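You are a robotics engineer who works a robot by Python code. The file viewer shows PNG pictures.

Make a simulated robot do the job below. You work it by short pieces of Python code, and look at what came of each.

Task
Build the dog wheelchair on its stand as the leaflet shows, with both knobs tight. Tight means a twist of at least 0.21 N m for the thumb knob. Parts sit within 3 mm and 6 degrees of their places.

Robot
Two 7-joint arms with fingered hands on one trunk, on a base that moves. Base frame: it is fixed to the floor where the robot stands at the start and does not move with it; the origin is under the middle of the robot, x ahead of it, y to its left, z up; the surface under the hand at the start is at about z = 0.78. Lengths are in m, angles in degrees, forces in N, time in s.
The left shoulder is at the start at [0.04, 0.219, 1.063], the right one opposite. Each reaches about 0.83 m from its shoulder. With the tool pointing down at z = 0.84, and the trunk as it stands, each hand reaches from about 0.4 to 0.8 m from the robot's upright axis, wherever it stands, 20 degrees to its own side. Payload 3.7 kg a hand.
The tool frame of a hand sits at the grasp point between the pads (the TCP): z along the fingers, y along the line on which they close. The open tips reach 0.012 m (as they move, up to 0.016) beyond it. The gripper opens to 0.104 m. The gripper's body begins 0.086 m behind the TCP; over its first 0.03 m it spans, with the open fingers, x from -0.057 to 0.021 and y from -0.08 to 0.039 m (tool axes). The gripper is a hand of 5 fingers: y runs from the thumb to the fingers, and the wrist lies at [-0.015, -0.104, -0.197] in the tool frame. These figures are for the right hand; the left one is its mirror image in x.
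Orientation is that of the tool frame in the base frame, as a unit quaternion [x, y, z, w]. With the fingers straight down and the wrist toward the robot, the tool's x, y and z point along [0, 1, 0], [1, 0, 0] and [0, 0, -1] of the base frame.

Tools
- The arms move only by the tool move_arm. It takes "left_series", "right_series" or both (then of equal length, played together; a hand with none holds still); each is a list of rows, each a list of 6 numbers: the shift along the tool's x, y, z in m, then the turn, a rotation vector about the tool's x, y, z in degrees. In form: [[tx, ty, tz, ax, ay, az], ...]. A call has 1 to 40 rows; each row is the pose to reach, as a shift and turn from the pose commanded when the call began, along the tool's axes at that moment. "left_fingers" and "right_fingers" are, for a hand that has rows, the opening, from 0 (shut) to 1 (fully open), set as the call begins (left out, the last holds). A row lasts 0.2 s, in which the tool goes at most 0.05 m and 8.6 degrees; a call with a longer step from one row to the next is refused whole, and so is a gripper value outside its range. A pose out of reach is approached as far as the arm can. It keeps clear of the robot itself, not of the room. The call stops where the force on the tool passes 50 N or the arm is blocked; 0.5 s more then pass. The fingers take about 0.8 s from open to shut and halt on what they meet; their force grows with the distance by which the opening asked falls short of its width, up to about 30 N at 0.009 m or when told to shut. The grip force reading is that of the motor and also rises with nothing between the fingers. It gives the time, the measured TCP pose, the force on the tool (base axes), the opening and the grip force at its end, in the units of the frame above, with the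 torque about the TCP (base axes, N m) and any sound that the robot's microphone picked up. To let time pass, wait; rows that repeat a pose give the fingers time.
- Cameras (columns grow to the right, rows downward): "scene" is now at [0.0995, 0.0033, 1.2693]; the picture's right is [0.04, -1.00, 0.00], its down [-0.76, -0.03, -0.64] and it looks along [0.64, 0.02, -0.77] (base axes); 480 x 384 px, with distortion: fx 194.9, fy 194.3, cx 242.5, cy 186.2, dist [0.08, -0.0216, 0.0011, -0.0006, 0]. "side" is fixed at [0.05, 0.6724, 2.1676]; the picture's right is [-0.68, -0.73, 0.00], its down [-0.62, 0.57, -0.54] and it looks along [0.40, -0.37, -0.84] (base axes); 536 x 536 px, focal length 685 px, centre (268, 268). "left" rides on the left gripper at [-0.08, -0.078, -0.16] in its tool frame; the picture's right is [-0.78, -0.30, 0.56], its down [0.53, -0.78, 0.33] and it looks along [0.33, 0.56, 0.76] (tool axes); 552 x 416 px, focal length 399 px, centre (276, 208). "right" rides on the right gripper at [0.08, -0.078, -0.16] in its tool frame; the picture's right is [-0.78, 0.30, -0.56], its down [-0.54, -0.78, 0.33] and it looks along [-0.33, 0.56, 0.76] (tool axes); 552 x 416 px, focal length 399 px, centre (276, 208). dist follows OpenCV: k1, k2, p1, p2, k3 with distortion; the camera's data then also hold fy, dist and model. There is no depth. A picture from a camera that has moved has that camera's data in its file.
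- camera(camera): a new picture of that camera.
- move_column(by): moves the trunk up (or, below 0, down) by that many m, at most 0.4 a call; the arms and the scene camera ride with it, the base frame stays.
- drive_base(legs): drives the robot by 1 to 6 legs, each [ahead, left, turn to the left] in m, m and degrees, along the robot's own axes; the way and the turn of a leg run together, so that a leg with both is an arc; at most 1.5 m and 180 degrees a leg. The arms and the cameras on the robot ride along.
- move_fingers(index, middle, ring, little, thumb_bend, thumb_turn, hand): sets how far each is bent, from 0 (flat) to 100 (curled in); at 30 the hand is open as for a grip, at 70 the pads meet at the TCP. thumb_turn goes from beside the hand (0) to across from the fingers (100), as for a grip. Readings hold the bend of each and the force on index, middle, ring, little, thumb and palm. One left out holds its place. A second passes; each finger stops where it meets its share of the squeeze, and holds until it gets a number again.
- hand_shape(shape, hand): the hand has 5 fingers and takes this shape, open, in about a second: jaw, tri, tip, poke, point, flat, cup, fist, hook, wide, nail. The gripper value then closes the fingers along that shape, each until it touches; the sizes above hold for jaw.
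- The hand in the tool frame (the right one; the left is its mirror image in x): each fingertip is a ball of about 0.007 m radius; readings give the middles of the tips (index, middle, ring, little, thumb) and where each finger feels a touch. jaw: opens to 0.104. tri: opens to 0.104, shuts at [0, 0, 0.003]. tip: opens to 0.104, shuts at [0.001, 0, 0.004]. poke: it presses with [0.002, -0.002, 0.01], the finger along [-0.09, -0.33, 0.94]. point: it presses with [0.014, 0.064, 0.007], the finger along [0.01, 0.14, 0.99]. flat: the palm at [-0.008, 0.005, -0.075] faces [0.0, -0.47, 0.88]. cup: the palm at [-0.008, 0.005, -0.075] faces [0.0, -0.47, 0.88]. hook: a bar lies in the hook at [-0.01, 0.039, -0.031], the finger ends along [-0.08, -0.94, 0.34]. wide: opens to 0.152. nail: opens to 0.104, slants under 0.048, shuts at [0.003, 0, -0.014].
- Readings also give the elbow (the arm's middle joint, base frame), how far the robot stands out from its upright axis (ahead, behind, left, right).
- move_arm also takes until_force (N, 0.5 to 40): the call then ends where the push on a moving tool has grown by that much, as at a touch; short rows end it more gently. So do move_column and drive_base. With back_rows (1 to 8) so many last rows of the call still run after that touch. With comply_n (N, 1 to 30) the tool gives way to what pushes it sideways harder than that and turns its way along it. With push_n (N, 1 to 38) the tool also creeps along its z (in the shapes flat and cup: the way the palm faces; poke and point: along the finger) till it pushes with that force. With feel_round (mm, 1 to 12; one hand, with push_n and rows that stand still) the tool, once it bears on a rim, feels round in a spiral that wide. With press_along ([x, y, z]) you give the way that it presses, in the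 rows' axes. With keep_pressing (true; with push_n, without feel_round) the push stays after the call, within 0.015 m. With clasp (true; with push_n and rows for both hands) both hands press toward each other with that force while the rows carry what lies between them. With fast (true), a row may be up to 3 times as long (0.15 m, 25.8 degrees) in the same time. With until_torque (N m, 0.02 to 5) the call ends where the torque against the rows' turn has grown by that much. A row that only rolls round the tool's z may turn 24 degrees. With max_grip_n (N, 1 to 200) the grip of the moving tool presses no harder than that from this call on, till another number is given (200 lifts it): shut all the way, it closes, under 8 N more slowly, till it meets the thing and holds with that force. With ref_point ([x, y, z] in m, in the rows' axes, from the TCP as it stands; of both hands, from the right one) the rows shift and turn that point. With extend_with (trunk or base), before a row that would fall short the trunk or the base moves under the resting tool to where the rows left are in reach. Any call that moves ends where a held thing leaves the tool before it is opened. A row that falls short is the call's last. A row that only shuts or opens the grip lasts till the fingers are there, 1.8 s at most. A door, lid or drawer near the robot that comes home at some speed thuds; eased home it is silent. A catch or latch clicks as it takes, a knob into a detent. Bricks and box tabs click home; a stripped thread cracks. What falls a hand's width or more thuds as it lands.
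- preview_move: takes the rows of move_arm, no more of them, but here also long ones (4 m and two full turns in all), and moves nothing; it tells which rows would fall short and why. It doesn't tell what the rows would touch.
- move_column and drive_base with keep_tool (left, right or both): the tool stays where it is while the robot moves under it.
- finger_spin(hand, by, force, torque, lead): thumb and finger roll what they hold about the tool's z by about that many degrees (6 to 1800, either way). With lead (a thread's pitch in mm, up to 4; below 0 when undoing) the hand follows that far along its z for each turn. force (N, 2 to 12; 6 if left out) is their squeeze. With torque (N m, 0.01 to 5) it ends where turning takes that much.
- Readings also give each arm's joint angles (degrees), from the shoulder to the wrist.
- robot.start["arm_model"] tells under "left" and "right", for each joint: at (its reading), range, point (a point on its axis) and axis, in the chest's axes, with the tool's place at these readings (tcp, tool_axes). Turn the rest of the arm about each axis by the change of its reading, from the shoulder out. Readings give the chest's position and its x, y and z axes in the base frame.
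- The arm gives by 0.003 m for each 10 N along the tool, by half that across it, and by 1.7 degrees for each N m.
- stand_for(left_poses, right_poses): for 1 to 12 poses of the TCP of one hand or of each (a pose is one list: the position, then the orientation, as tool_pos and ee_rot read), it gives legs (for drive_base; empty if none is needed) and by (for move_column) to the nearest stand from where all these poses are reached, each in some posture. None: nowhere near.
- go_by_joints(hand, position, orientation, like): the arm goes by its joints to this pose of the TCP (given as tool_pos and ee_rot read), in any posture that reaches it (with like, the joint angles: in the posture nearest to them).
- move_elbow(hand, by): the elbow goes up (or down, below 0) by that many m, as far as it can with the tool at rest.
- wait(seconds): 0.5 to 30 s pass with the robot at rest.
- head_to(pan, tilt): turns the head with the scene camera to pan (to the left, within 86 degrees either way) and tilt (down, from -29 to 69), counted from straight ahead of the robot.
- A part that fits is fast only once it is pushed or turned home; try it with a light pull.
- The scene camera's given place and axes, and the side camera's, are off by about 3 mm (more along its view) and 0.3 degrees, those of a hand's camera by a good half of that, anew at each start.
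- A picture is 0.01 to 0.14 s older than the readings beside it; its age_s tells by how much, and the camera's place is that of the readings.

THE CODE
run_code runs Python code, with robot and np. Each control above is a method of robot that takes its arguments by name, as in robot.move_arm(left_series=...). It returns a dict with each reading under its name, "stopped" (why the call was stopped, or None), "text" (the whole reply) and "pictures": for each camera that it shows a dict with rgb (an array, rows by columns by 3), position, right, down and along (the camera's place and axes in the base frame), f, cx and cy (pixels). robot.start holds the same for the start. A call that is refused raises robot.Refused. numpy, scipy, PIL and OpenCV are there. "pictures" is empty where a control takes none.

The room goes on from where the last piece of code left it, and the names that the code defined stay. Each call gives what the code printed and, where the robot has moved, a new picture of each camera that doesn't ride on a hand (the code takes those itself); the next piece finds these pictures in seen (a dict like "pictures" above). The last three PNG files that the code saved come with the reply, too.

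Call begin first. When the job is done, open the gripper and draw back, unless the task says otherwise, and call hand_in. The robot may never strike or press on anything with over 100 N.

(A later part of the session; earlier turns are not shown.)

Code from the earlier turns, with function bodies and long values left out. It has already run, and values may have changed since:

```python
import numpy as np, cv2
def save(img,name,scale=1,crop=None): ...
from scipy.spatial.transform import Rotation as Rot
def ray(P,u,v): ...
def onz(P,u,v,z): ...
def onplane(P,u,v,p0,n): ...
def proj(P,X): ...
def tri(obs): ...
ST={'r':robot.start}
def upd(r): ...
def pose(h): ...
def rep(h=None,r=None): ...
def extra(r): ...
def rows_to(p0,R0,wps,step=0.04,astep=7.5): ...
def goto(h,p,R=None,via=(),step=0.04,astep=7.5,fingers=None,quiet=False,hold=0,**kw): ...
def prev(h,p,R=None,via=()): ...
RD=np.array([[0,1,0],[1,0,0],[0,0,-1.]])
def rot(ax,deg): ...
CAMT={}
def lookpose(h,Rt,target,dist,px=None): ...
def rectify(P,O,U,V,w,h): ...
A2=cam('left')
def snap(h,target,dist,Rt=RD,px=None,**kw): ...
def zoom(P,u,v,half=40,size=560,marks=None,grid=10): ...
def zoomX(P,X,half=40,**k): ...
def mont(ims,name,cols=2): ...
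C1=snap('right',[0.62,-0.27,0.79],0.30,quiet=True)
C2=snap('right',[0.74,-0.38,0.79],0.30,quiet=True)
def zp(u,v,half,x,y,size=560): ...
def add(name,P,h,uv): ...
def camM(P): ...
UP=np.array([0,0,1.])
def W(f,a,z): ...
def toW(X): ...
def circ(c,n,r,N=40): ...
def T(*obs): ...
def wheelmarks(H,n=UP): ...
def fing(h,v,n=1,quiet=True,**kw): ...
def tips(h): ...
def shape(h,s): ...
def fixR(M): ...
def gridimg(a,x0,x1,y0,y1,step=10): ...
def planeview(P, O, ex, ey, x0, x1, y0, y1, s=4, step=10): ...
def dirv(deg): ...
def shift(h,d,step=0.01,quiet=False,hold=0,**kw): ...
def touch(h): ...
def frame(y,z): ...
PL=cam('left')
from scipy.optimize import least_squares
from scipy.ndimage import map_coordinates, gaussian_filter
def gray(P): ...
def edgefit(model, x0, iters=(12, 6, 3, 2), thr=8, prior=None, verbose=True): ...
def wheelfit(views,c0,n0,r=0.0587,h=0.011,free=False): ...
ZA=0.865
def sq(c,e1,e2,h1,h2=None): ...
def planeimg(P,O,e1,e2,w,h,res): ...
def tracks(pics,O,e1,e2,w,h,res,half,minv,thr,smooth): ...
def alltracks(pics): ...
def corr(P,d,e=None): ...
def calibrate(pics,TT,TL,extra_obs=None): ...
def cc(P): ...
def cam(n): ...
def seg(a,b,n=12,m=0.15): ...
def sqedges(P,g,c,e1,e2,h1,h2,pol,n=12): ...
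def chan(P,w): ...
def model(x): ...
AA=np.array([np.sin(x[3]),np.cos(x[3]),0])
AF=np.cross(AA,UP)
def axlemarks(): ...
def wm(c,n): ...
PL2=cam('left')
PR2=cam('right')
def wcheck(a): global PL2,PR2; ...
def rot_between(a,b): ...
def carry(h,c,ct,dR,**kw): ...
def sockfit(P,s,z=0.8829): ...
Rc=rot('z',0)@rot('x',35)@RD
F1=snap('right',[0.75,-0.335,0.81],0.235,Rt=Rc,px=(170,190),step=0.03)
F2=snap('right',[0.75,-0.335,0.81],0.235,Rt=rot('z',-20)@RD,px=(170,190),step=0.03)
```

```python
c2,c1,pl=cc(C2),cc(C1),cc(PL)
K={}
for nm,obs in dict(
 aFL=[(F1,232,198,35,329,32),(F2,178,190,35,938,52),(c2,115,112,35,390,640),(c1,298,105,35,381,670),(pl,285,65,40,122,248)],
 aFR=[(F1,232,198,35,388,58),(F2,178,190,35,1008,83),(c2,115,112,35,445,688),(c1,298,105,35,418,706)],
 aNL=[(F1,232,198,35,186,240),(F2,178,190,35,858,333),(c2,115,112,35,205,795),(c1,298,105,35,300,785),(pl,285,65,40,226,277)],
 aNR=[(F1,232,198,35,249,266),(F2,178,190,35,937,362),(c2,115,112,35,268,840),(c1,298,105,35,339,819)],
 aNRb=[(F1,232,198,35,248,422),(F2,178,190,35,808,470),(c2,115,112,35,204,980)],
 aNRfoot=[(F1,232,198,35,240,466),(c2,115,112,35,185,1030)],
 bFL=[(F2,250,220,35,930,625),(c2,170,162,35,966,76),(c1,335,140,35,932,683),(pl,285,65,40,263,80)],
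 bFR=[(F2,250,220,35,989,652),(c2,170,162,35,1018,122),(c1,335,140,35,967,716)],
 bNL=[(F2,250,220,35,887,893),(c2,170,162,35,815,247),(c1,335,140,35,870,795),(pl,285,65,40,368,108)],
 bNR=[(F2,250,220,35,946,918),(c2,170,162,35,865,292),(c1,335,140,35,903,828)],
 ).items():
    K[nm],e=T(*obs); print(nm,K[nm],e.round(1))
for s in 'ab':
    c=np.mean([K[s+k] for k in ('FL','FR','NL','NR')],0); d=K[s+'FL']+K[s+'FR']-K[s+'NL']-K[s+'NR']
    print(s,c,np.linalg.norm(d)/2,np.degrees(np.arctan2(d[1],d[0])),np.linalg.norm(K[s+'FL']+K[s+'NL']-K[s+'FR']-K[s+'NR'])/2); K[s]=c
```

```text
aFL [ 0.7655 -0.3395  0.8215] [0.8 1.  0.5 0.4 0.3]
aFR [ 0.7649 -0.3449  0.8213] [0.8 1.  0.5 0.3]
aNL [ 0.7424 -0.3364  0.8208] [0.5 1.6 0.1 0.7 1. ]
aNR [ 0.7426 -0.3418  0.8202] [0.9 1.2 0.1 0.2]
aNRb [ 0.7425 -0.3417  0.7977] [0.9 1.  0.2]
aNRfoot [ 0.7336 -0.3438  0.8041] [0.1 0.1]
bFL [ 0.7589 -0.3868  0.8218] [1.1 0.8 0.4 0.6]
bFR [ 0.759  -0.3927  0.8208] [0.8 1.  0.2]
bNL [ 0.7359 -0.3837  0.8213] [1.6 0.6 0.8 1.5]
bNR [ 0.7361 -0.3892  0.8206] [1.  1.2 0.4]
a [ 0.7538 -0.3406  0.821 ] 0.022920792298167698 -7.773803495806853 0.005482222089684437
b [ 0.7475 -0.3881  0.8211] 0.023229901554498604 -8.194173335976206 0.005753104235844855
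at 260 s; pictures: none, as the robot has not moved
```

```python
r=upd(robot.drive_base(legs=[[0.07,-0.07,-10]])); rep(); extra(r); print(r['robot x, y, heading'],r['chest position'],r['stands out'])
def base(): return ST['r']['robot x, y, heading']
G1=snap('right',W(0,-0.13,0.88),0.28,Rt=rot('z',-10)@rot('x',15)@RD,px=(170,200),step=0.03)
AOFF=-0.0038
def axlemarks(o=None):
    o=AOFF if o is None else o; m=[]
    for s in (1,-1):
        m+=[sq(W(0,o+s*0.085,0.883),AF,AA,0.009),circ(W(0,o+s*0.1335,ZA),AA,0.005),circ(W(0,o+s*0.1405,ZA),AA,0.005),W(0,o+s*0.148,ZA)]
    return m
def stmarks(): return [W(*x) for x in STB]
save(G1,'a2.png',2); save(zoomX(G1,W(0,-0.11,0.87),70,size=900,marks=axlemarks()),'a1.png')
```

```text
left pos [0.6184 0.1897 1.0298] q [0.768, 0.64, -0.001, 0.0] F [0.6, 0.5, -0.4] M [-0.02, 0.01, 0.03] gap 0.0394 grip 0.0 ff [0.0, 0.0, 0.1, 0.1, 0.0, 0.1] J [77.2, 61.7, -40.0, 100.5, 69.9, -97.2, 27.4]
right pos [ 0.5952 -0.5059  0.9708] q [0.766, 0.643, 0.001, -0.001] F [-1.3, -0.2, -0.5] M [0.02, 0.01, -0.03] gap 0.0364 grip 0.1 ff [0.0, 0.0, 0.1, 0.0, 0.0, 0.0] J [97.9, 54.7, -82.3, 83.1, 75.2, -71.9, 29.5]
[0.0624, -0.0745, -10.3] [0.0637, -0.0755, 1.0646] [0.649, 0.397, 0.568, 0.533]
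right pos [ 0.4631 -0.1868  0.9494] q [0.76, 0.636, 0.099, -0.083] F [-0.4, 0.1, -0.4] M [0.0, -0.03, -0.02] gap 0.0364 grip 0.0 ff [0.0, 0.0, 0.0, 0.0, 0.0, 0.1] J [97.4, 37.3, -81.5, 128.7, 64.9, -84.8, 97.3]
>> right joints allow a turn about the tool's z of: [90.0, -240.0]
at 266 s; pictures: scene, side, a2.png, a1.png
```

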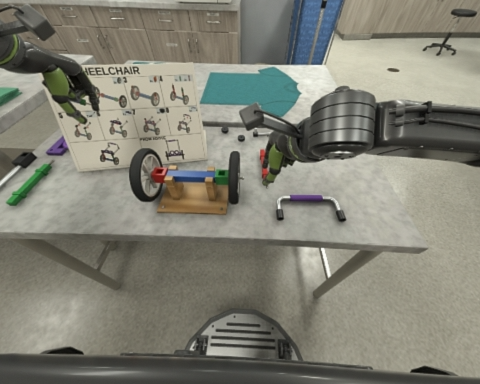

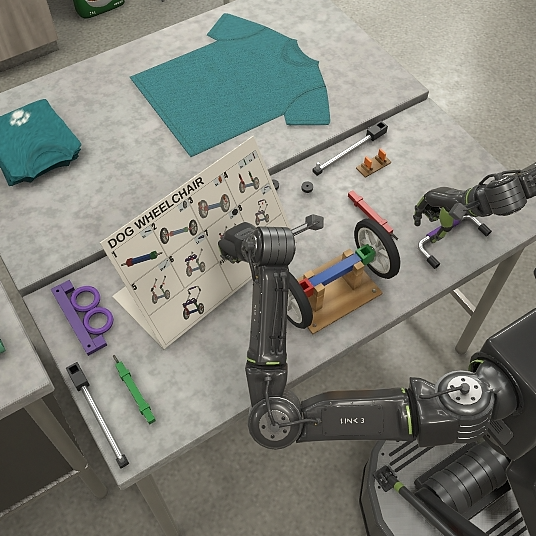

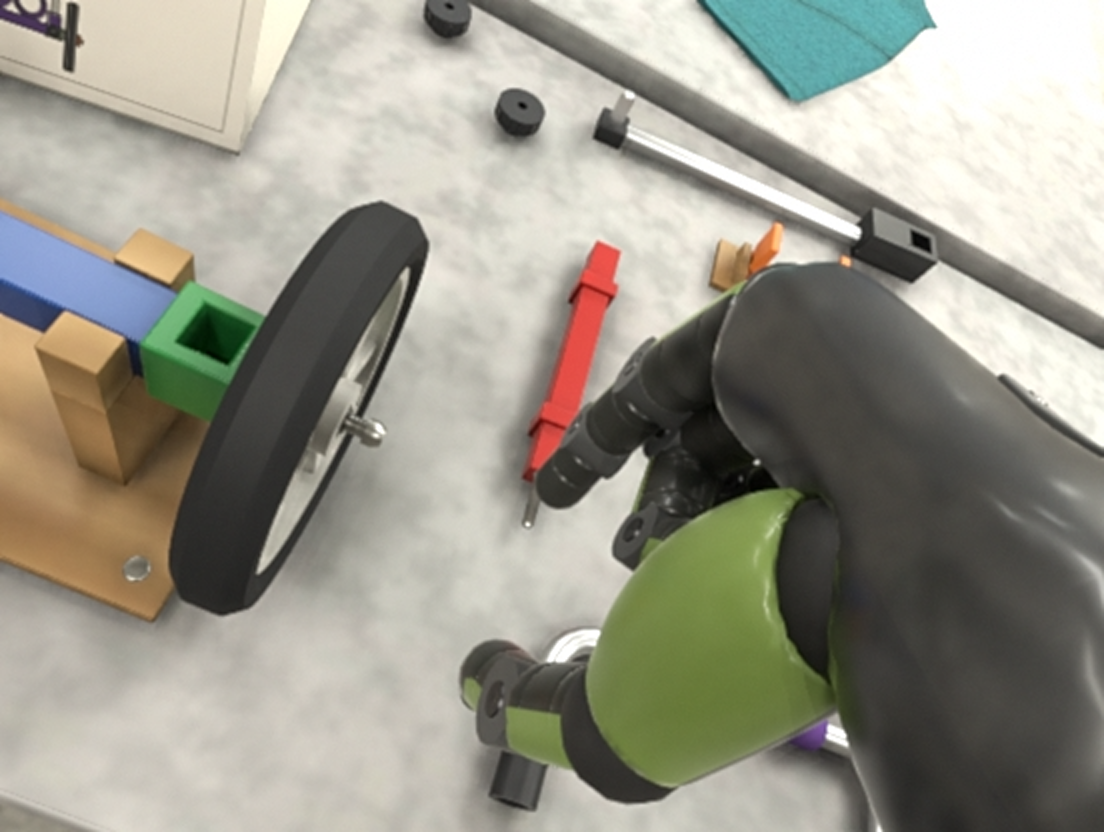

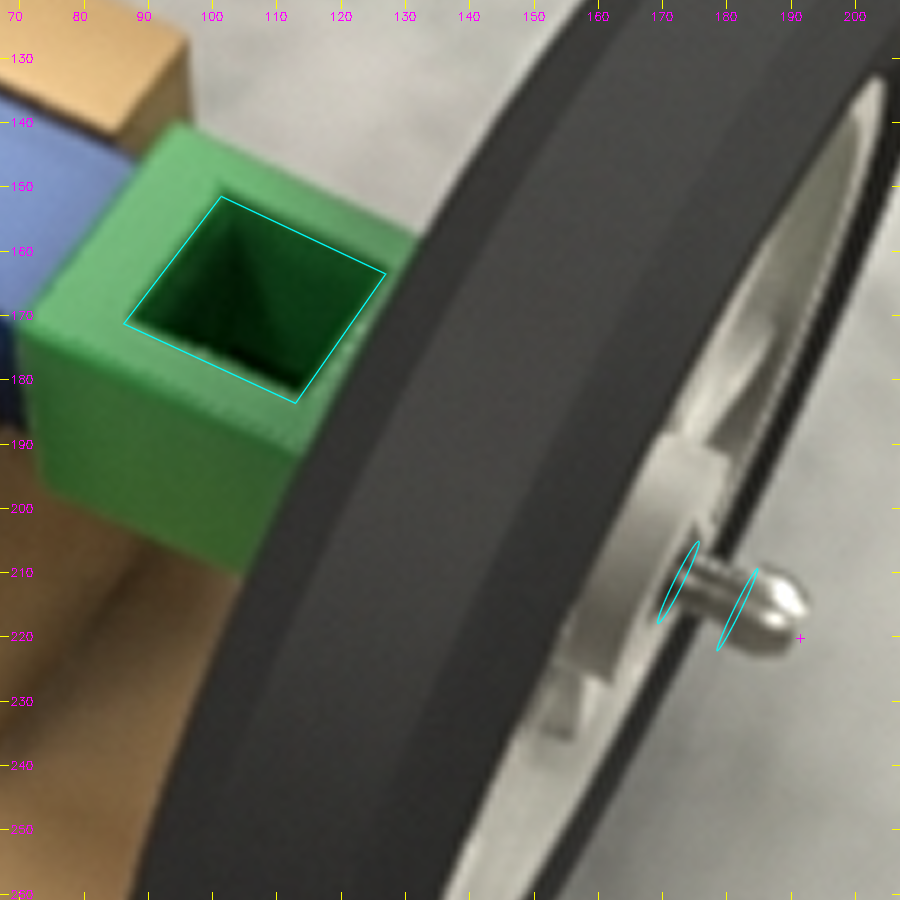

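```python
Rc=rot('z',-8)@rot('x',35)@RD
pc=np.array([K['b'][0],K['b'][1],0.8125])-Rc@np.array([0,0,0.0033])
fing('right',0.36)
goto('right',pc+UP*0.10,Rc,step=0.03,via=[([0.55,-0.28,0.98],None)])
goto('right',pc+UP*0.025,Rc,step=0.015)
P=cam('right')
def clipmarks(c,ef,en,eu,w=0.0112,t=0.0026):
    # c = top centre
    return [sq(c,ef,en,w,t),sq(c-eu*0.023,ef,en,w,t)]+[np.array([c+ef*a*w+en*b*t,c+ef*a*w+en*b*t-eu*0.023]) for a in(1,-1) for b in (1,-1)]
save(zoomX(P,K['b'],90,size=900,marks=clipmarks(K['b'],dirv(-8),dirv(82),UP)+clipmarks(K['a'],dirv(-8),dirv(82),UP)),'a1.png')
```

```text
right pos [ 0.7489 -0.3899  0.9159] q [0.716, 0.629, 0.229, -0.198] F [0.5, 0.4, 0.8] M [-0.01, -0.02, -0.01] gap 0.0364 grip 0.0 ff [0.0, 0.0, 0.0, 0.0, 0.1, 0.0] J [85.8, 23.3, -67.7, 30.4, 101.2, -57.0, 7.1]
>> right joints allow a turn about the tool's z of: [40.0, -10.0]
right pos [ 0.7493 -0.3892  0.8392] q [0.72, 0.625, 0.228, -0.197] F [-0.4, 0.0, -0.3] M [-0.03, -0.01, 0.0] gap 0.0364 grip 0.1 ff [0.0, 0.0, 0.1, 0.0, 0.0, 0.0] J [78.0, 22.5, -65.0, 29.5, 100.6, -51.4, 2.4]
>> right joints allow a turn about the tool's z of: [40.0, -10.0]
at 271 s; pictures: scene, side, a1.png
```

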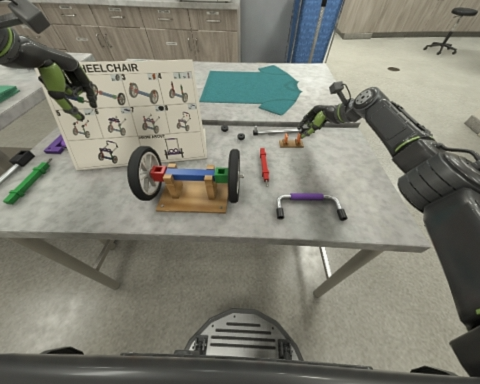

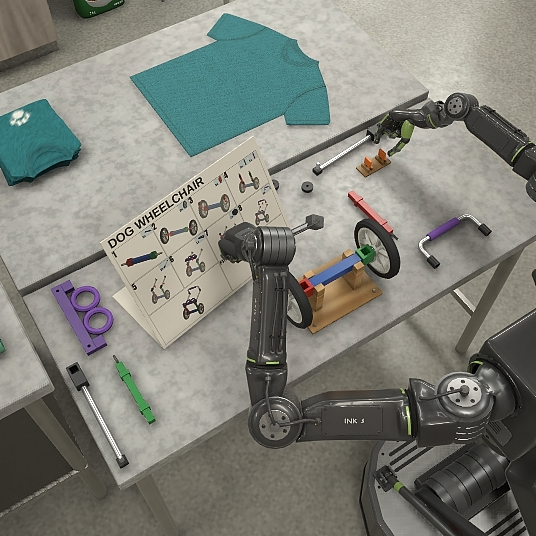

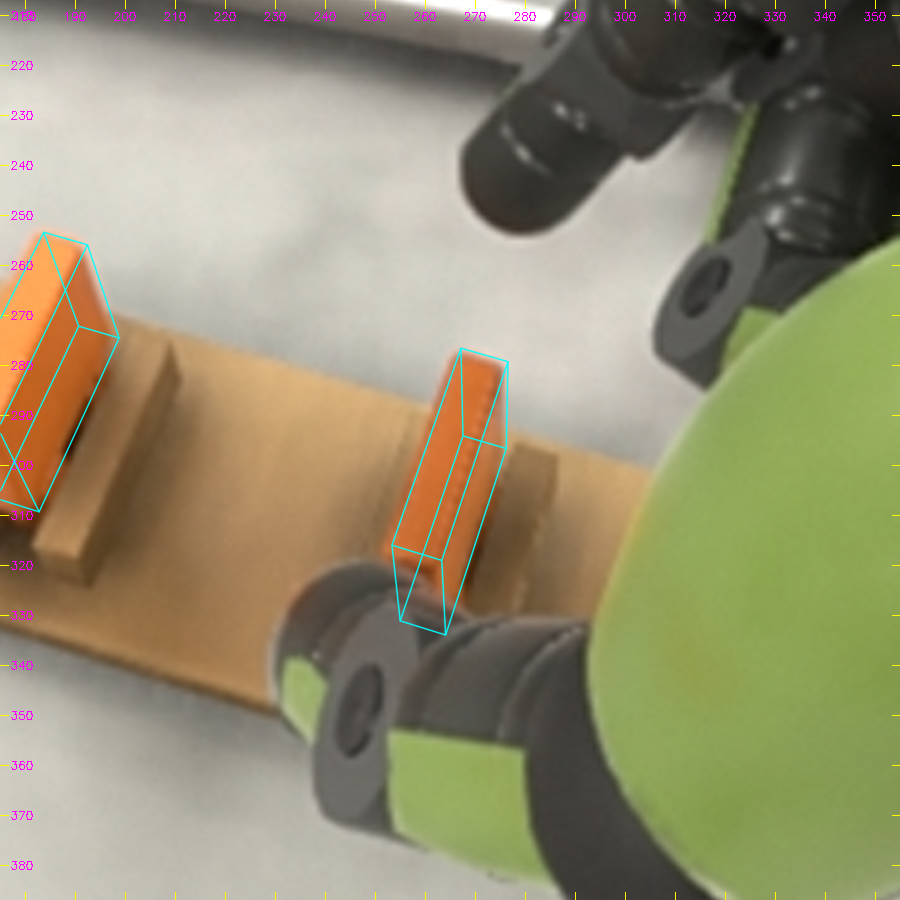

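```python
goto('right',pc,Rc,step=0.005,until_force=3)
fing('right',0.27)
P=cam('right'); p0,R0=pose('right'); tp=p0+tips('right')@R0.T
print([(tp[i]-K['b'])@np.stack([dirv(-8),dirv(82),UP],1) for i in (0,4)])
save(zoomX(P,K['b'],60,size=900,marks=clipmarks(K['b'],dirv(-8),dirv(82),UP)+[tp[0],tp[4],np.array([K['b']-UP*0.0085+dirv(-8)*0.03,K['b']-UP*0.0085-dirv(-8)*0.03])]),'a1.png')
```

```text
right pos [ 0.7468 -0.3889  0.8134] q [0.72, 0.625, 0.224, -0.201] F [-0.7, -0.5, 0.4] M [0.0, -0.03, -0.02] gap 0.0364 grip 0.1 ff [0.1, 0.1, 0.1, 0.1, 0.1, 0.1] J [76.1, 21.2, -63.9, 26.8, 100.9, -50.6, -0.4]
>> right joints allow a turn about the tool's z of: [40.0, -10.0]
[array([ 0.0196,  0.0018, -0.0111]), array([-0.0228,  0.0007, -0.0093])]
at 274 s; pictures: scene, side, a1.png
```

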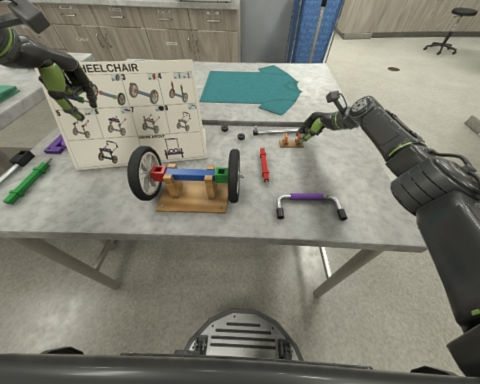

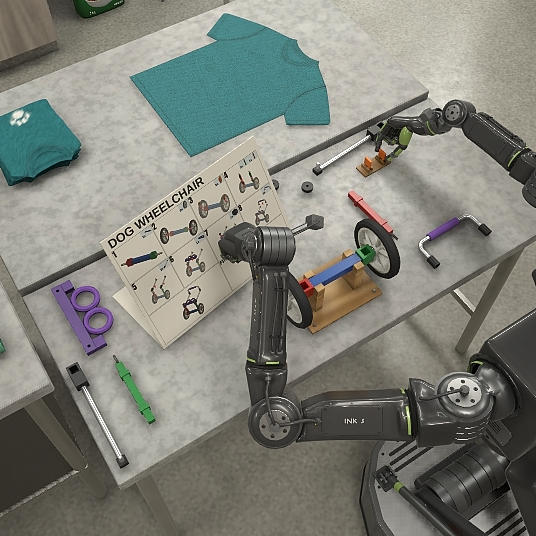

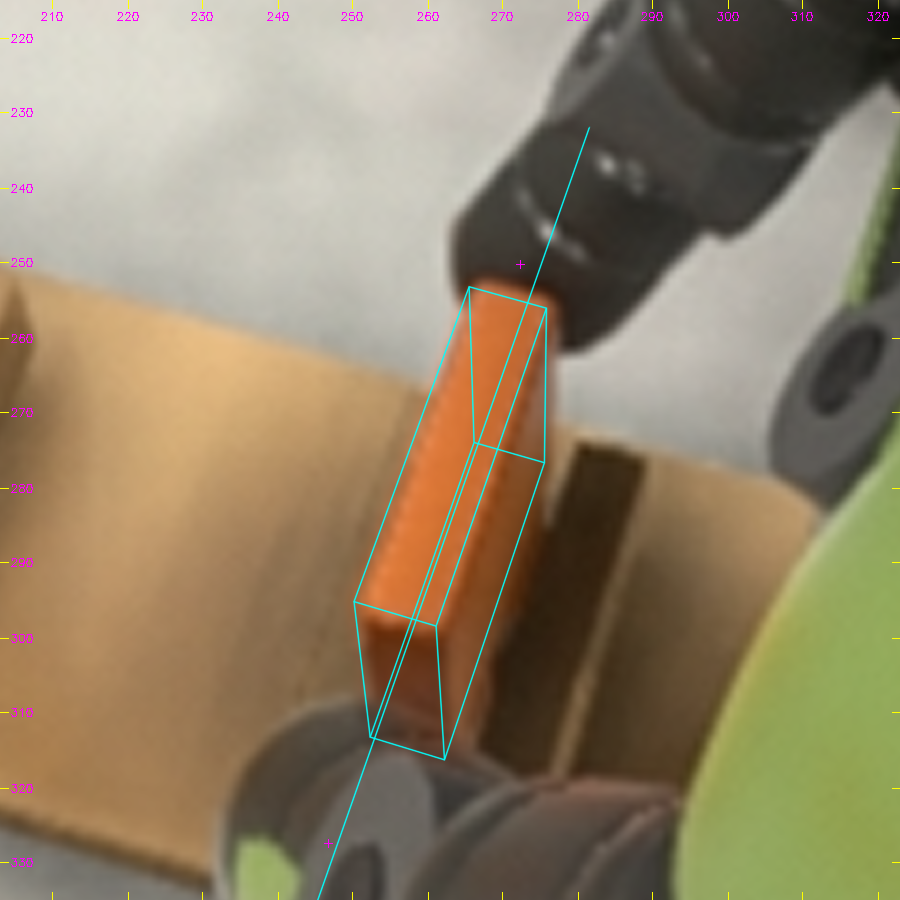

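```python
shift('right',dirv(-8)*0.0013-dirv(82)*0.0014+UP*0.001,0.002,quiet=True)
fing('right',0,quiet=False,max_grip_n=15); touch('right')
Pa=cam('right')
shift('right',UP*0.016,0.002,until_force=4)
shift('right',UP*0.03,0.01); touch('right')
P=cam('right')
mont([zoom(Pa,268,280,60),zoom(P,268,280,60)],'a1.png'); save(P,'a2.png',2)
```

```text
right pos [ 0.7466 -0.3903  0.8165] q [0.72, 0.625, 0.224, -0.201] F [1.2, 0.0, 1.1] M [-0.02, -0.03, 0.0] gap 0.0168 grip 15.5 ff [15.3, 0.0, 0.0, 0.0, 15.3, 0.1] J [76.3, 20.9, -63.8, 26.1, 101.0, -50.8, -0.8]
>> right joints allow a turn about the tool's z of: [40.0, 0.0]
['right_touch: [[0.0011, 0.0109, 0.0039], -, -, -, [-0.0002, -0.0129, 0.0023]]'] [[1.9, 14.9, 4.2], [-8.3, -4.0, -52.0], [-24.4, -7.2, -60.0], [-36.1, -7.8, -66.8], [0.5, -17.4, 3.4]]
right pos [ 0.748  -0.391   0.8322] q [0.72, 0.625, 0.224, -0.201] F [-0.3, 0.9, -0.4] M [0.03, 0.01, 0.03] gap 0.0163 grip 14.9 ff [14.9, 0.0, 0.0, 0.0, 14.9, 0.0] J [77.5, 21.7, -64.0, 27.8, 100.1, -51.9, 1.4]
>> right joints allow a turn about the tool's z of: [40.0, -10.0]
right pos [ 0.747  -0.3905  0.8622] q [0.721, 0.624, 0.225, -0.201] F [0.4, 0.3, 0.0] M [0.03, 0.0, -0.04] gap 0.0167 grip 15.4 ff [15.5, 0.0, 0.0, 0.0, 15.5, 0.1] J [79.8, 23.2, -64.3, 31.1, 98.4, -53.9, 5.5]
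>> right joints allow a turn about the tool's z of: [40.0, -10.0]
['right_touch: [[0.001, 0.01, 0.0045], -, -, -, [0.0008, -0.013, 0.0032]]'] [[1.1, 15.2, 4.3], [-8.2, -2.3, -59.3], [-25.1, -5.3, -65.5], [-36.7, -6.0, -69.6], [1.9, -17.7, 2.4]]
at 278 s; pictures: scene, side, a1.png, a2.png
```

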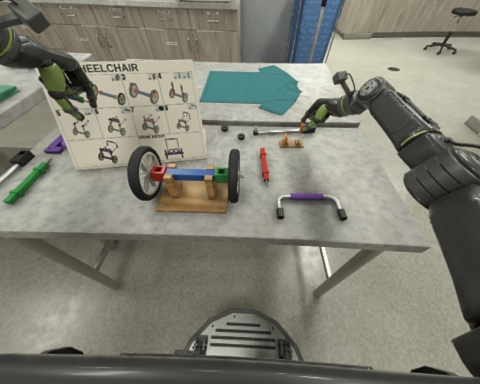

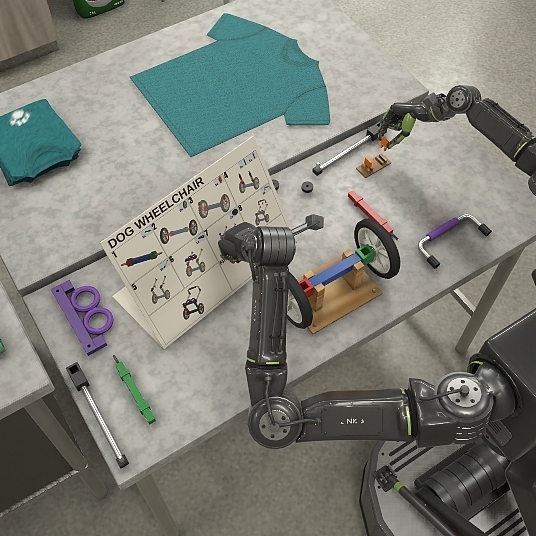

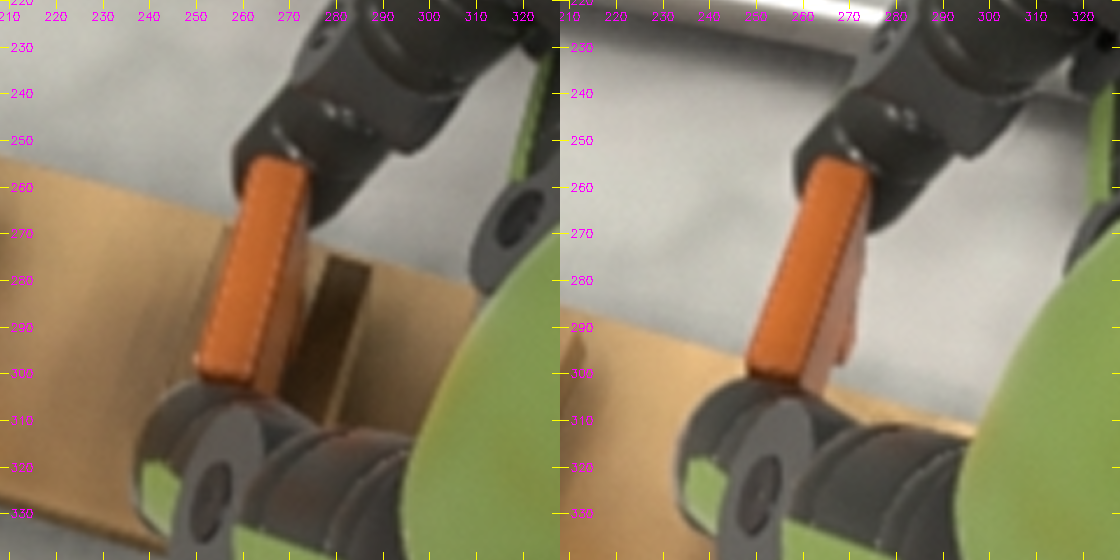

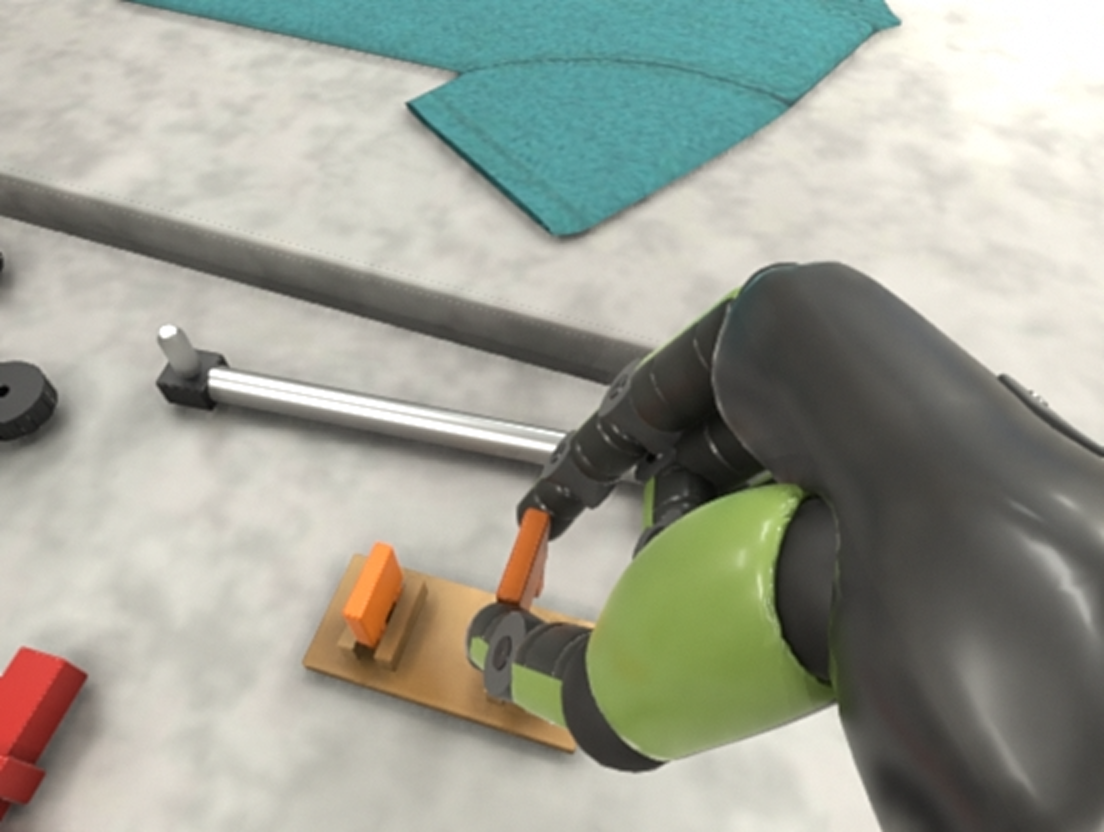

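```python
YAW=-np.degrees(np.arctan2(AA[0],AA[1])); print(YAW)
Rc=rot('z',YAW)@rot('x',35)@RD
goto('right',W(0,-0.20,0.99),Rc,via=[([0.72,-0.38,0.95],None)],step=0.03)
p0,R0=pose('right'); ct=p0+R0@np.array([0,0,0.0035])
Rl=rot('z',-45)@rot('x',-55)@RD
p=lookpose('left',Rl,ct-UP*0.01,0.27,px=(370,220)); print(toW(p),Rl@CAMT['left'][1][:,2])
goto('left',p,Rl,step=0.03,via=[([0.53,0.1,1.06],Rl)])
PL2=cam('left');PR2=cam('right')
save(PL2,'a2.png',2); mont([zoomX(PL2,ct-UP*0.01,45),zoom(PR2,268,280,45)],'a1.png')
```

```text
-10.160462011525926
right pos [ 0.5173 -0.1964  0.9877] q [0.732, 0.613, 0.228, -0.19] F [0.2, 1.0, 0.3] M [-0.06, -0.01, -0.01] gap 0.0163 grip 15.1 ff [15.1, 0.0, 0.0, 0.1, 15.2, 0.0] J [93.5, 46.2, -75.8, 120.3, 69.1, -64.9, 91.1]
>> right joints allow a turn about the tool's z of: [110.0, -220.0]
[ 0.0114 -0.1043  0.9901] [ 0.0872 -0.698  -0.7108]
left pos [ 0.5451 -0.104   0.9941] q [0.82, 0.339, -0.426, 0.178] F [0.0, -0.5, 0.3] M [-0.03, 0.0, 0.03] gap 0.0394 grip 0.1 ff [0.1, 0.1, 0.0, 0.0, 0.0, 0.0] J [62.3, 35.9, -38.1, 91.5, 105.1, -73.2, 28.9]
>> left joints allow a turn about the tool's z of: [90.0, -130.0]
at 286 s; pictures: scene, side, a2.png, a1.png
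```

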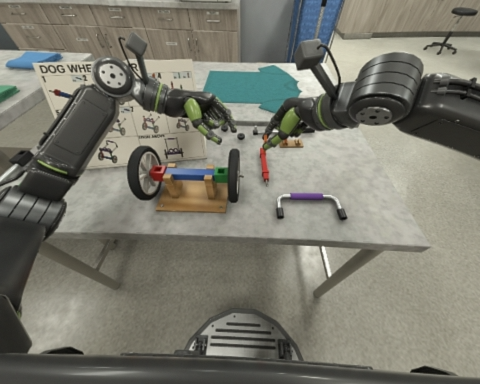

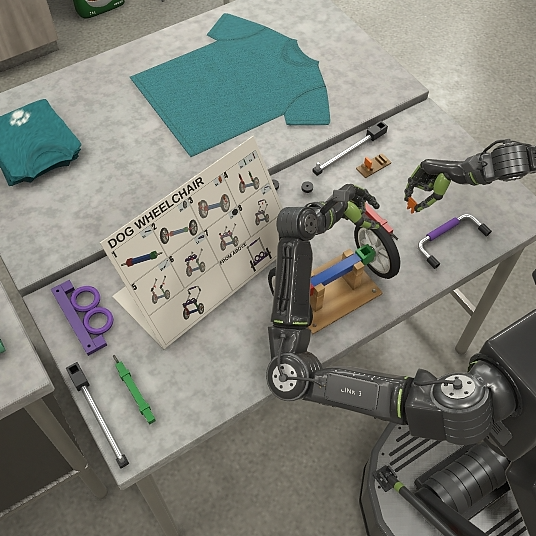

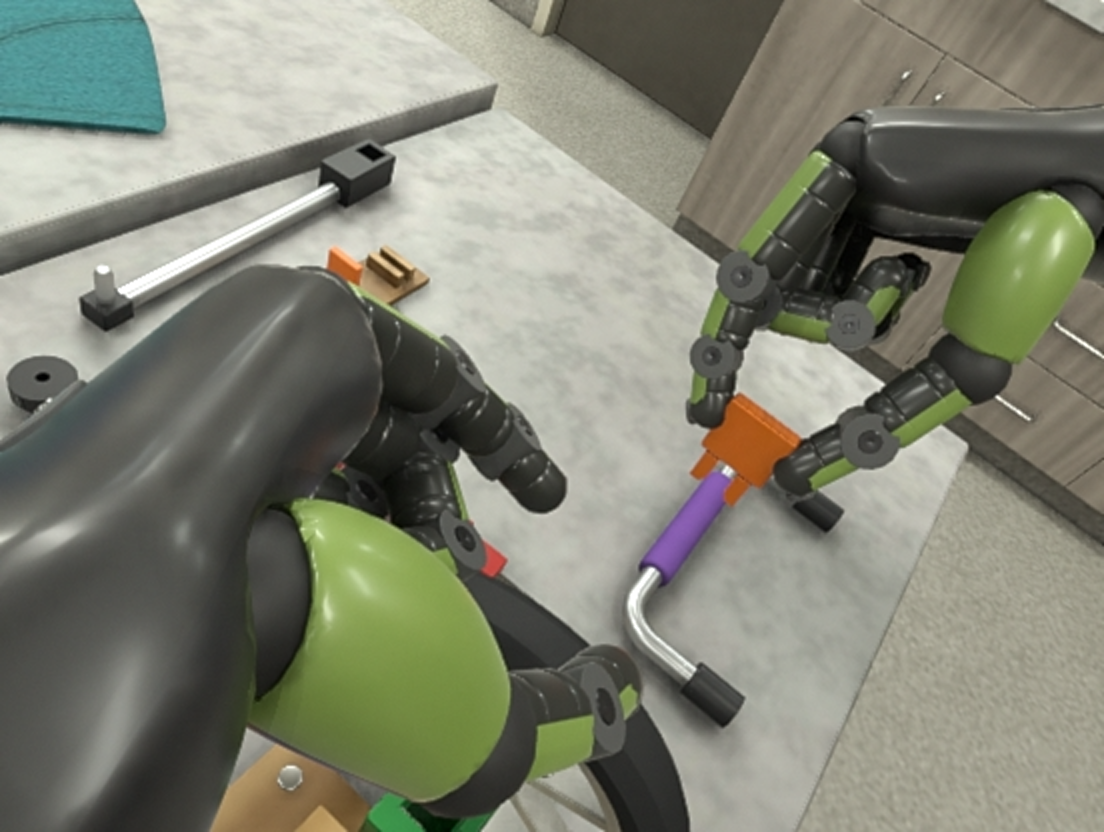

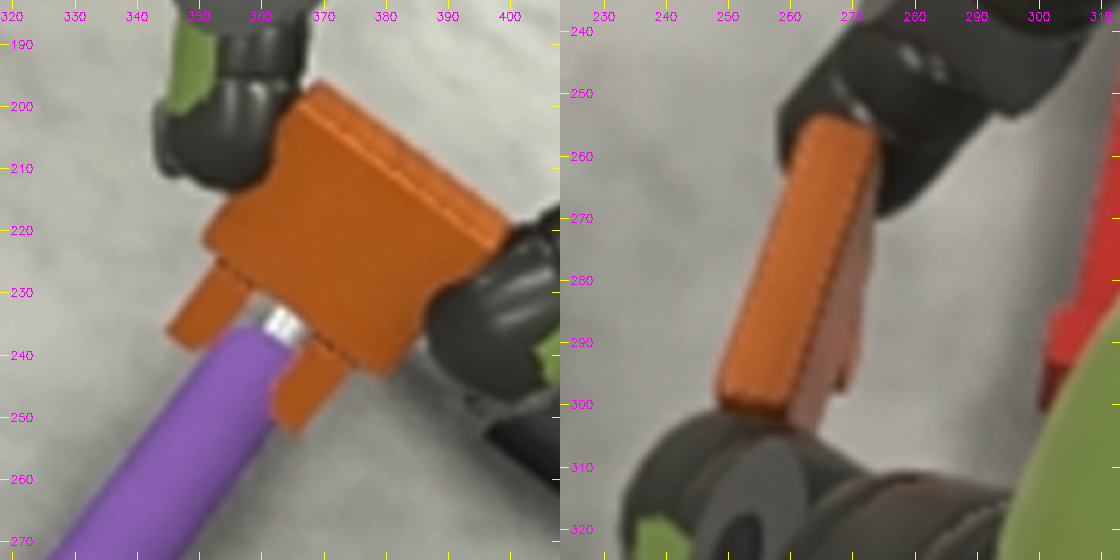

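```python
def orange(P):
    a=P['rgb'].astype(float); return gaussian_filter((a[...,0]-a[...,2])/(a.sum(2)+30)*200,0.5)
def pnp(pts,c0,R0,dims0=None,dprior=None):
    # pts: list of (P,uv,fn(dims)->local)
    dims0=np.array(dims0 if dims0 is not None else [])
    def res(x):
        Rm=R0@Rot.from_rotvec(x[3:6]).as_matrix()
        o=[proj(P,c0+x[:3]+Rm@np.array(f(dims0+x[6:]) if callable(f) else f))[0]-uv for P,uv,f in pts]
        return np.concatenate(o+[x[6:]/(dprior or 0.002)])
    s=least_squares(res,np.zeros(6+len(dims0)),x_scale=1e-3); x=s.x
    print('pnp res',np.abs(s.fun).max().round(2),np.sqrt(np.mean(s.fun**2)).round(2))
    return c0+x[:3],R0@Rot.from_rotvec(x[3:6]).as_matrix(),dims0+x[6:]
RW=np.stack([AF,AA,UP],1)
u,v=np.round(proj(PL2,ct-UP*0.01)[0]).astype(int)
zl=lambda x,y: zp(u,v,45,x,y); zr=lambda x,y: zp(268,280,45,x,y)
pts=[(PL2,zl(297,100),lambda d:(d[0],d[1],0)),(PL2,zl(497,252),lambda d:(-d[0],d[1],0)),(PL2,zl(320,79),lambda d:(d[0],-d[1],0)),(PL2,zl(515,222),lambda d:(-d[0],-d[1],0)),
(PL2,zl(201,243),lambda d:(d[0],d[1],-d[2])),(PL2,zl(384,380),lambda d:(-d[0],d[1],-d[2])),(PL2,zl(163,332),lambda d:(d[3],d[1],-d[4])),(PL2,zl(298,437),lambda d:(-d[3],d[1],-d[4])),
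(PR2,zr(812,110),lambda d:(d[0],d[1],0)),(PR2,zr(877,125),lambda d:(d[0],-d[1],0)),(PR2,zr(712,400),lambda d:(-d[0],d[1],0)),(PR2,zr(785,412),lambda d:(-d[0],-d[1],0)),(PR2,zr(848,392),lambda d:(d[3],-d[1],-d[4]))]
c,Rk,d=pnp(pts[:-1],ct+UP*0.009,RW,[0.0112,0.0026,0.023,0.009,0.036])
print(toW(c),np.degrees(Rot.from_matrix(RW.T@Rk).as_rotvec()),d, 'pinch',toW(ct))
def clipm(c,Rk):
    f=lambda L: c+np.array(L)@Rk.T
    return clipmarks(c,Rk[:,0],Rk[:,1],Rk[:,2],d[0],d[1])+[f([(s*d[3],t*d[1],-0.023),(s*d[3],t*d[1],-d[4]),(s*0.0035,t*d[1],-d[4]),(s*0.0035,t*d[1],-0.023)]) for s in(1,-1) for t in (1,-1)]
a=planeview(PL2,c+Rk[:,1]*d[1],-Rk[:,0],-Rk[:,2],-25,25,-5,45,s=11.2,step=5)
mont([zoom(PL2,u,v,45,marks=clipm(c,Rk)),zoom(PR2,268,280,45,marks=clipm(c,Rk)),a],'a1.png')
```

```text
pnp res 1.1 0.44
[-0.0031 -0.197   0.9972] [-1.8591 -0.2837  1.5505] [0.0119 0.0026 0.0225 0.0091 0.0366] pinch [-0.0005 -0.1978  0.9848]
at 286 s; pictures: a1.png
```

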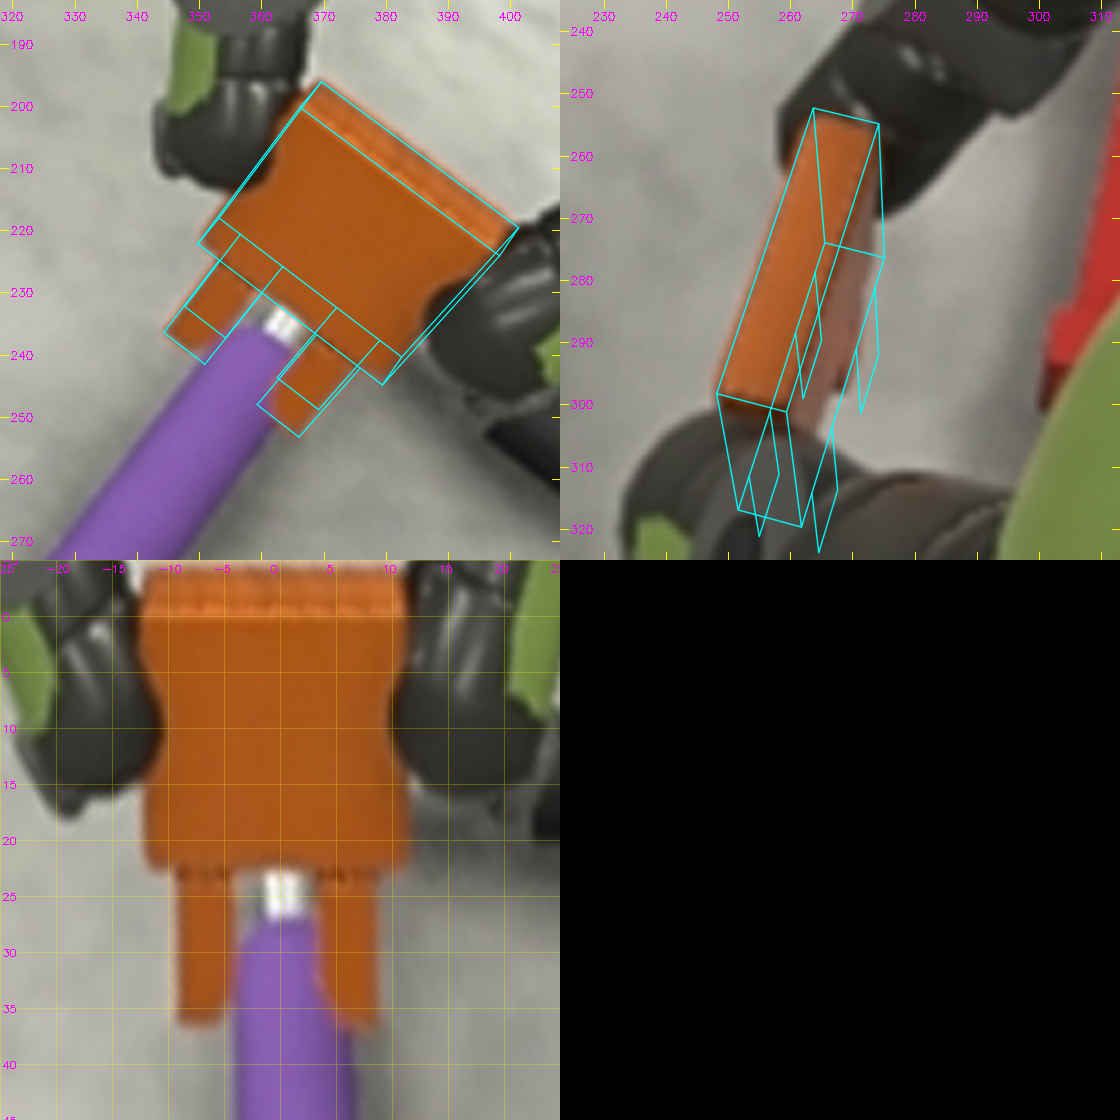

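```python
import itertools
from scipy.spatial import ConvexHull
def boxv(c,h): return np.array([np.array(c)+np.array(s)*h for s in itertools.product((-1,1),repeat=3)],float)
def cylv(c0,c1,r,N=24,r1=None):
    c0=np.array(c0,float);c1=np.array(c1,float); return np.vstack([circ(c0,c1-c0,r,N)[:-1],circ(c1,c1-c0,r if r1 is None else r1,N)[:-1]])
def silhouette(P,parts,c,Rm,spacing=2.5):
    Q=[proj(P,c+V@Rm.T) for V in parts]; H=[ConvexHull(q) for q in Q]; Xs=[];Ns=[]
    for k,(V,q,h) in enumerate(zip(parts,Q,H)):
        vs=h.vertices
        for i,j in zip(vs,np.roll(vs,-1)):
            e=q[j]-q[i]; Ln=np.linalg.norm(e)
            if Ln<0.5: continue
            n=np.array([e[1],-e[0]])/Ln; m=max(1,int(Ln/spacing)); s=(np.arange(m)+0.5)/m
            if Ln>8: s=s[(s*Ln>2)&((1-s)*Ln>2)]
            X=V[i]+s[:,None]*(V[j]-V[i]); pq=proj(P,c+X@Rm.T)+n*1.5; ok=np.ones(len(s),bool)
            for k2,h2 in enumerate(H):
                if k2!=k: ok&=((pq@h2.equations[:,:2].T+h2.equations[:,2]).max(1)>0)
            Xs.append(X[ok]); Ns.append(np.tile(n,(ok.sum(),1)))
    return np.vstack(Xs),np.vstack(Ns)
def silfit(views,parts,c,Rm,iters=(5,3,2,2),thr=4,pol=-1,sp=0.003,sr=5,verbose=True,masks=None):
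    c00,R00=np.array(c),Rm; x=np.zeros(6)
    for k in iters:
        cc_,Rc_=c00+x[:3],Rot.from_rotvec(x[3:]).as_matrix()@R00; data=[]
        for vi,(P,img) in enumerate(views):
            X,n=silhouette(P,parts,cc_,Rc_); q=proj(P,cc_+X@Rc_.T)
            s=np.arange(-k-1,k+1.01,0.25); pts=q[:,None]+s[None,:,None]*n[:,None]
            if img.ndim==2:
                prof=map_coordinates(img,[pts[...,1],pts[...,0]],order=1,mode='nearest'); g=(prof[:,8:]-prof[:,:-8])/2; g=np.abs(g) if pol==0 else g*pol
            else:
                prof=np.stack([map_coordinates(img[...,ch],[pts[...,1],pts[...,0]],order=1,mode='nearest') for ch in range(3)],2); g=np.linalg.norm(prof[:,8:]-prof[:,:-8],axis=2)/2
            sc=s[4:-4]; j=(g*(1-0.3*(sc/k)**2)).argmax(1); gm=g[np.arange(len(g)),j]
            ok=(gm>thr)&(j>0)&(j<len(sc)-1)&(q[:,0]>2)&(q[:,1]>2)&(q[:,0]<img.shape[1]-3)&(q[:,1]<img.shape[0]-3)
            e=q+sc[j][:,None]*n
            if masks is not None and masks[vi] is not None:
                eo=e+n*3; ok&=map_coordinates(masks[vi].astype(float),[eo[:,1],eo[:,0]],order=1,mode='nearest')>0.5
            data.append((P,X[ok],e[ok],n[ok]))
        def res(x):
            Rx=Rot.from_rotvec(x[3:]).as_matrix()@R00
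            return np.concatenate([np.sum((proj(P,c00+x[:3]+X@Rx.T)-e)*n,1) for P,X,e,n in data if len(X)]+[x[:3]/sp*0.5,np.degrees(x[3:])/sr*0.5])
        sol=least_squares(res,x,loss='cauchy',f_scale=max(0.4,k/5),x_scale=1e-3); x=sol.x
    if verbose: print('sil n',[len(d[1]) for d in data],'med',np.median(np.abs(sol.fun)).round(2))
    return c00+x[:3],Rot.from_rotvec(x[3:]).as_matrix()@R00
def silmarks(P,parts,c,Rm):
    o=[]
    for V in parts:
        X=c+V@Rm.T; h=ConvexHull(proj(P,X)); o.append(X[list(h.vertices)+[h.vertices[0]]])
    return o
CLIP=[boxv((0,0,-0.01125),(0.012,0.0027,0.01125)),boxv((0.0065,0,-0.0295),(0.0025,0.0027,0.007)),boxv((-0.0065,0,-0.0295),(0.0025,0.0027,0.007))]
def showpose(c,Rk,ref=None): print('pos',toW(c),'rot',np.degrees(Rot.from_matrix(RW.T@Rk@(np.eye(3) if ref is None else ref.T)).as_rotvec()).round(2))
c,Rk=silfit([(PL2,orange(PL2)),(PR2,orange(PR2))],CLIP,c,Rk); showpose(c,Rk)
mont([zoom(PL2,u,v,45,marks=silmarks(PL2,CLIP,c,Rk)),zoom(PR2,268,280,45,marks=silmarks(PR2,CLIP,c,Rk))],'a1.png')
```

```text
sil n [65, 35] med 0.4
pos [-0.0027 -0.1968  0.9975] rot [-0.08  0.06  2.72]
at 286 s; pictures: a1.png
```

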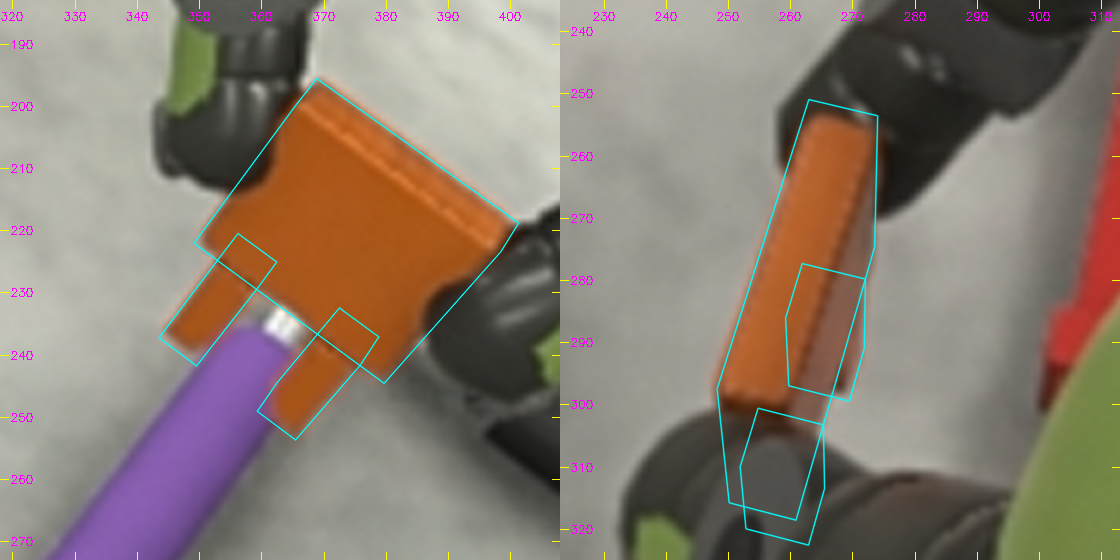

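```python
goto('left',pose('left')[0]+AA*0.12+UP*0.04,None,quiet=True)
p0,R0=pose('right'); c=c+AF*0.0005
CT=(R0.T@(c-p0),R0.T@rot('z',-0.5)@Rk)
def inhand(h,Tt): p0,R0=pose(h); return p0+R0@Tt[0],R0@Tt[1]
def place(h,Tt,c,Rk,**kw):
    Rt_=Rk@Tt[1].T; return goto(h,np.array(c)-Rt_@Tt[0],Rt_,**kw)
place('right',CT,W(0,AOFF-0.165,0.93),RW,step=0.015,quiet=True)
place('right',CT,W(0,AOFF-0.152,0.910),RW,step=0.008)
PR2=cam('right'); c,Rk=inhand('right',CT); showpose(c,Rk)
save(zoomX(PR2,W(0,AOFF-0.14,0.88),45,size=900,marks=silmarks(PR2,CLIP,c,Rk)+axlemarks()),'a1.png'); save(PR2,'a2.png',2)
```

```text
right pos [ 0.5273 -0.1549  0.9004] q [0.744, 0.598, 0.234, -0.186] F [0.1, -1.1, 0.1] M [0.02, 0.01, -0.01] gap 0.0163 grip 14.7 ff [15.0, 0.0, 0.0, 0.0, 15.0, 0.1] J [83.1, 39.2, -82.5, 121.1, 48.7, -62.9, 103.4]
>> right joints allow a turn about the tool's z of: [100.0, -50.0]
pos [ 0.001  -0.1538  0.9105] rot [ 0.18 -0.02 -0.2 ]
at 291 s; pictures: scene, side, a1.png, a2.png
```

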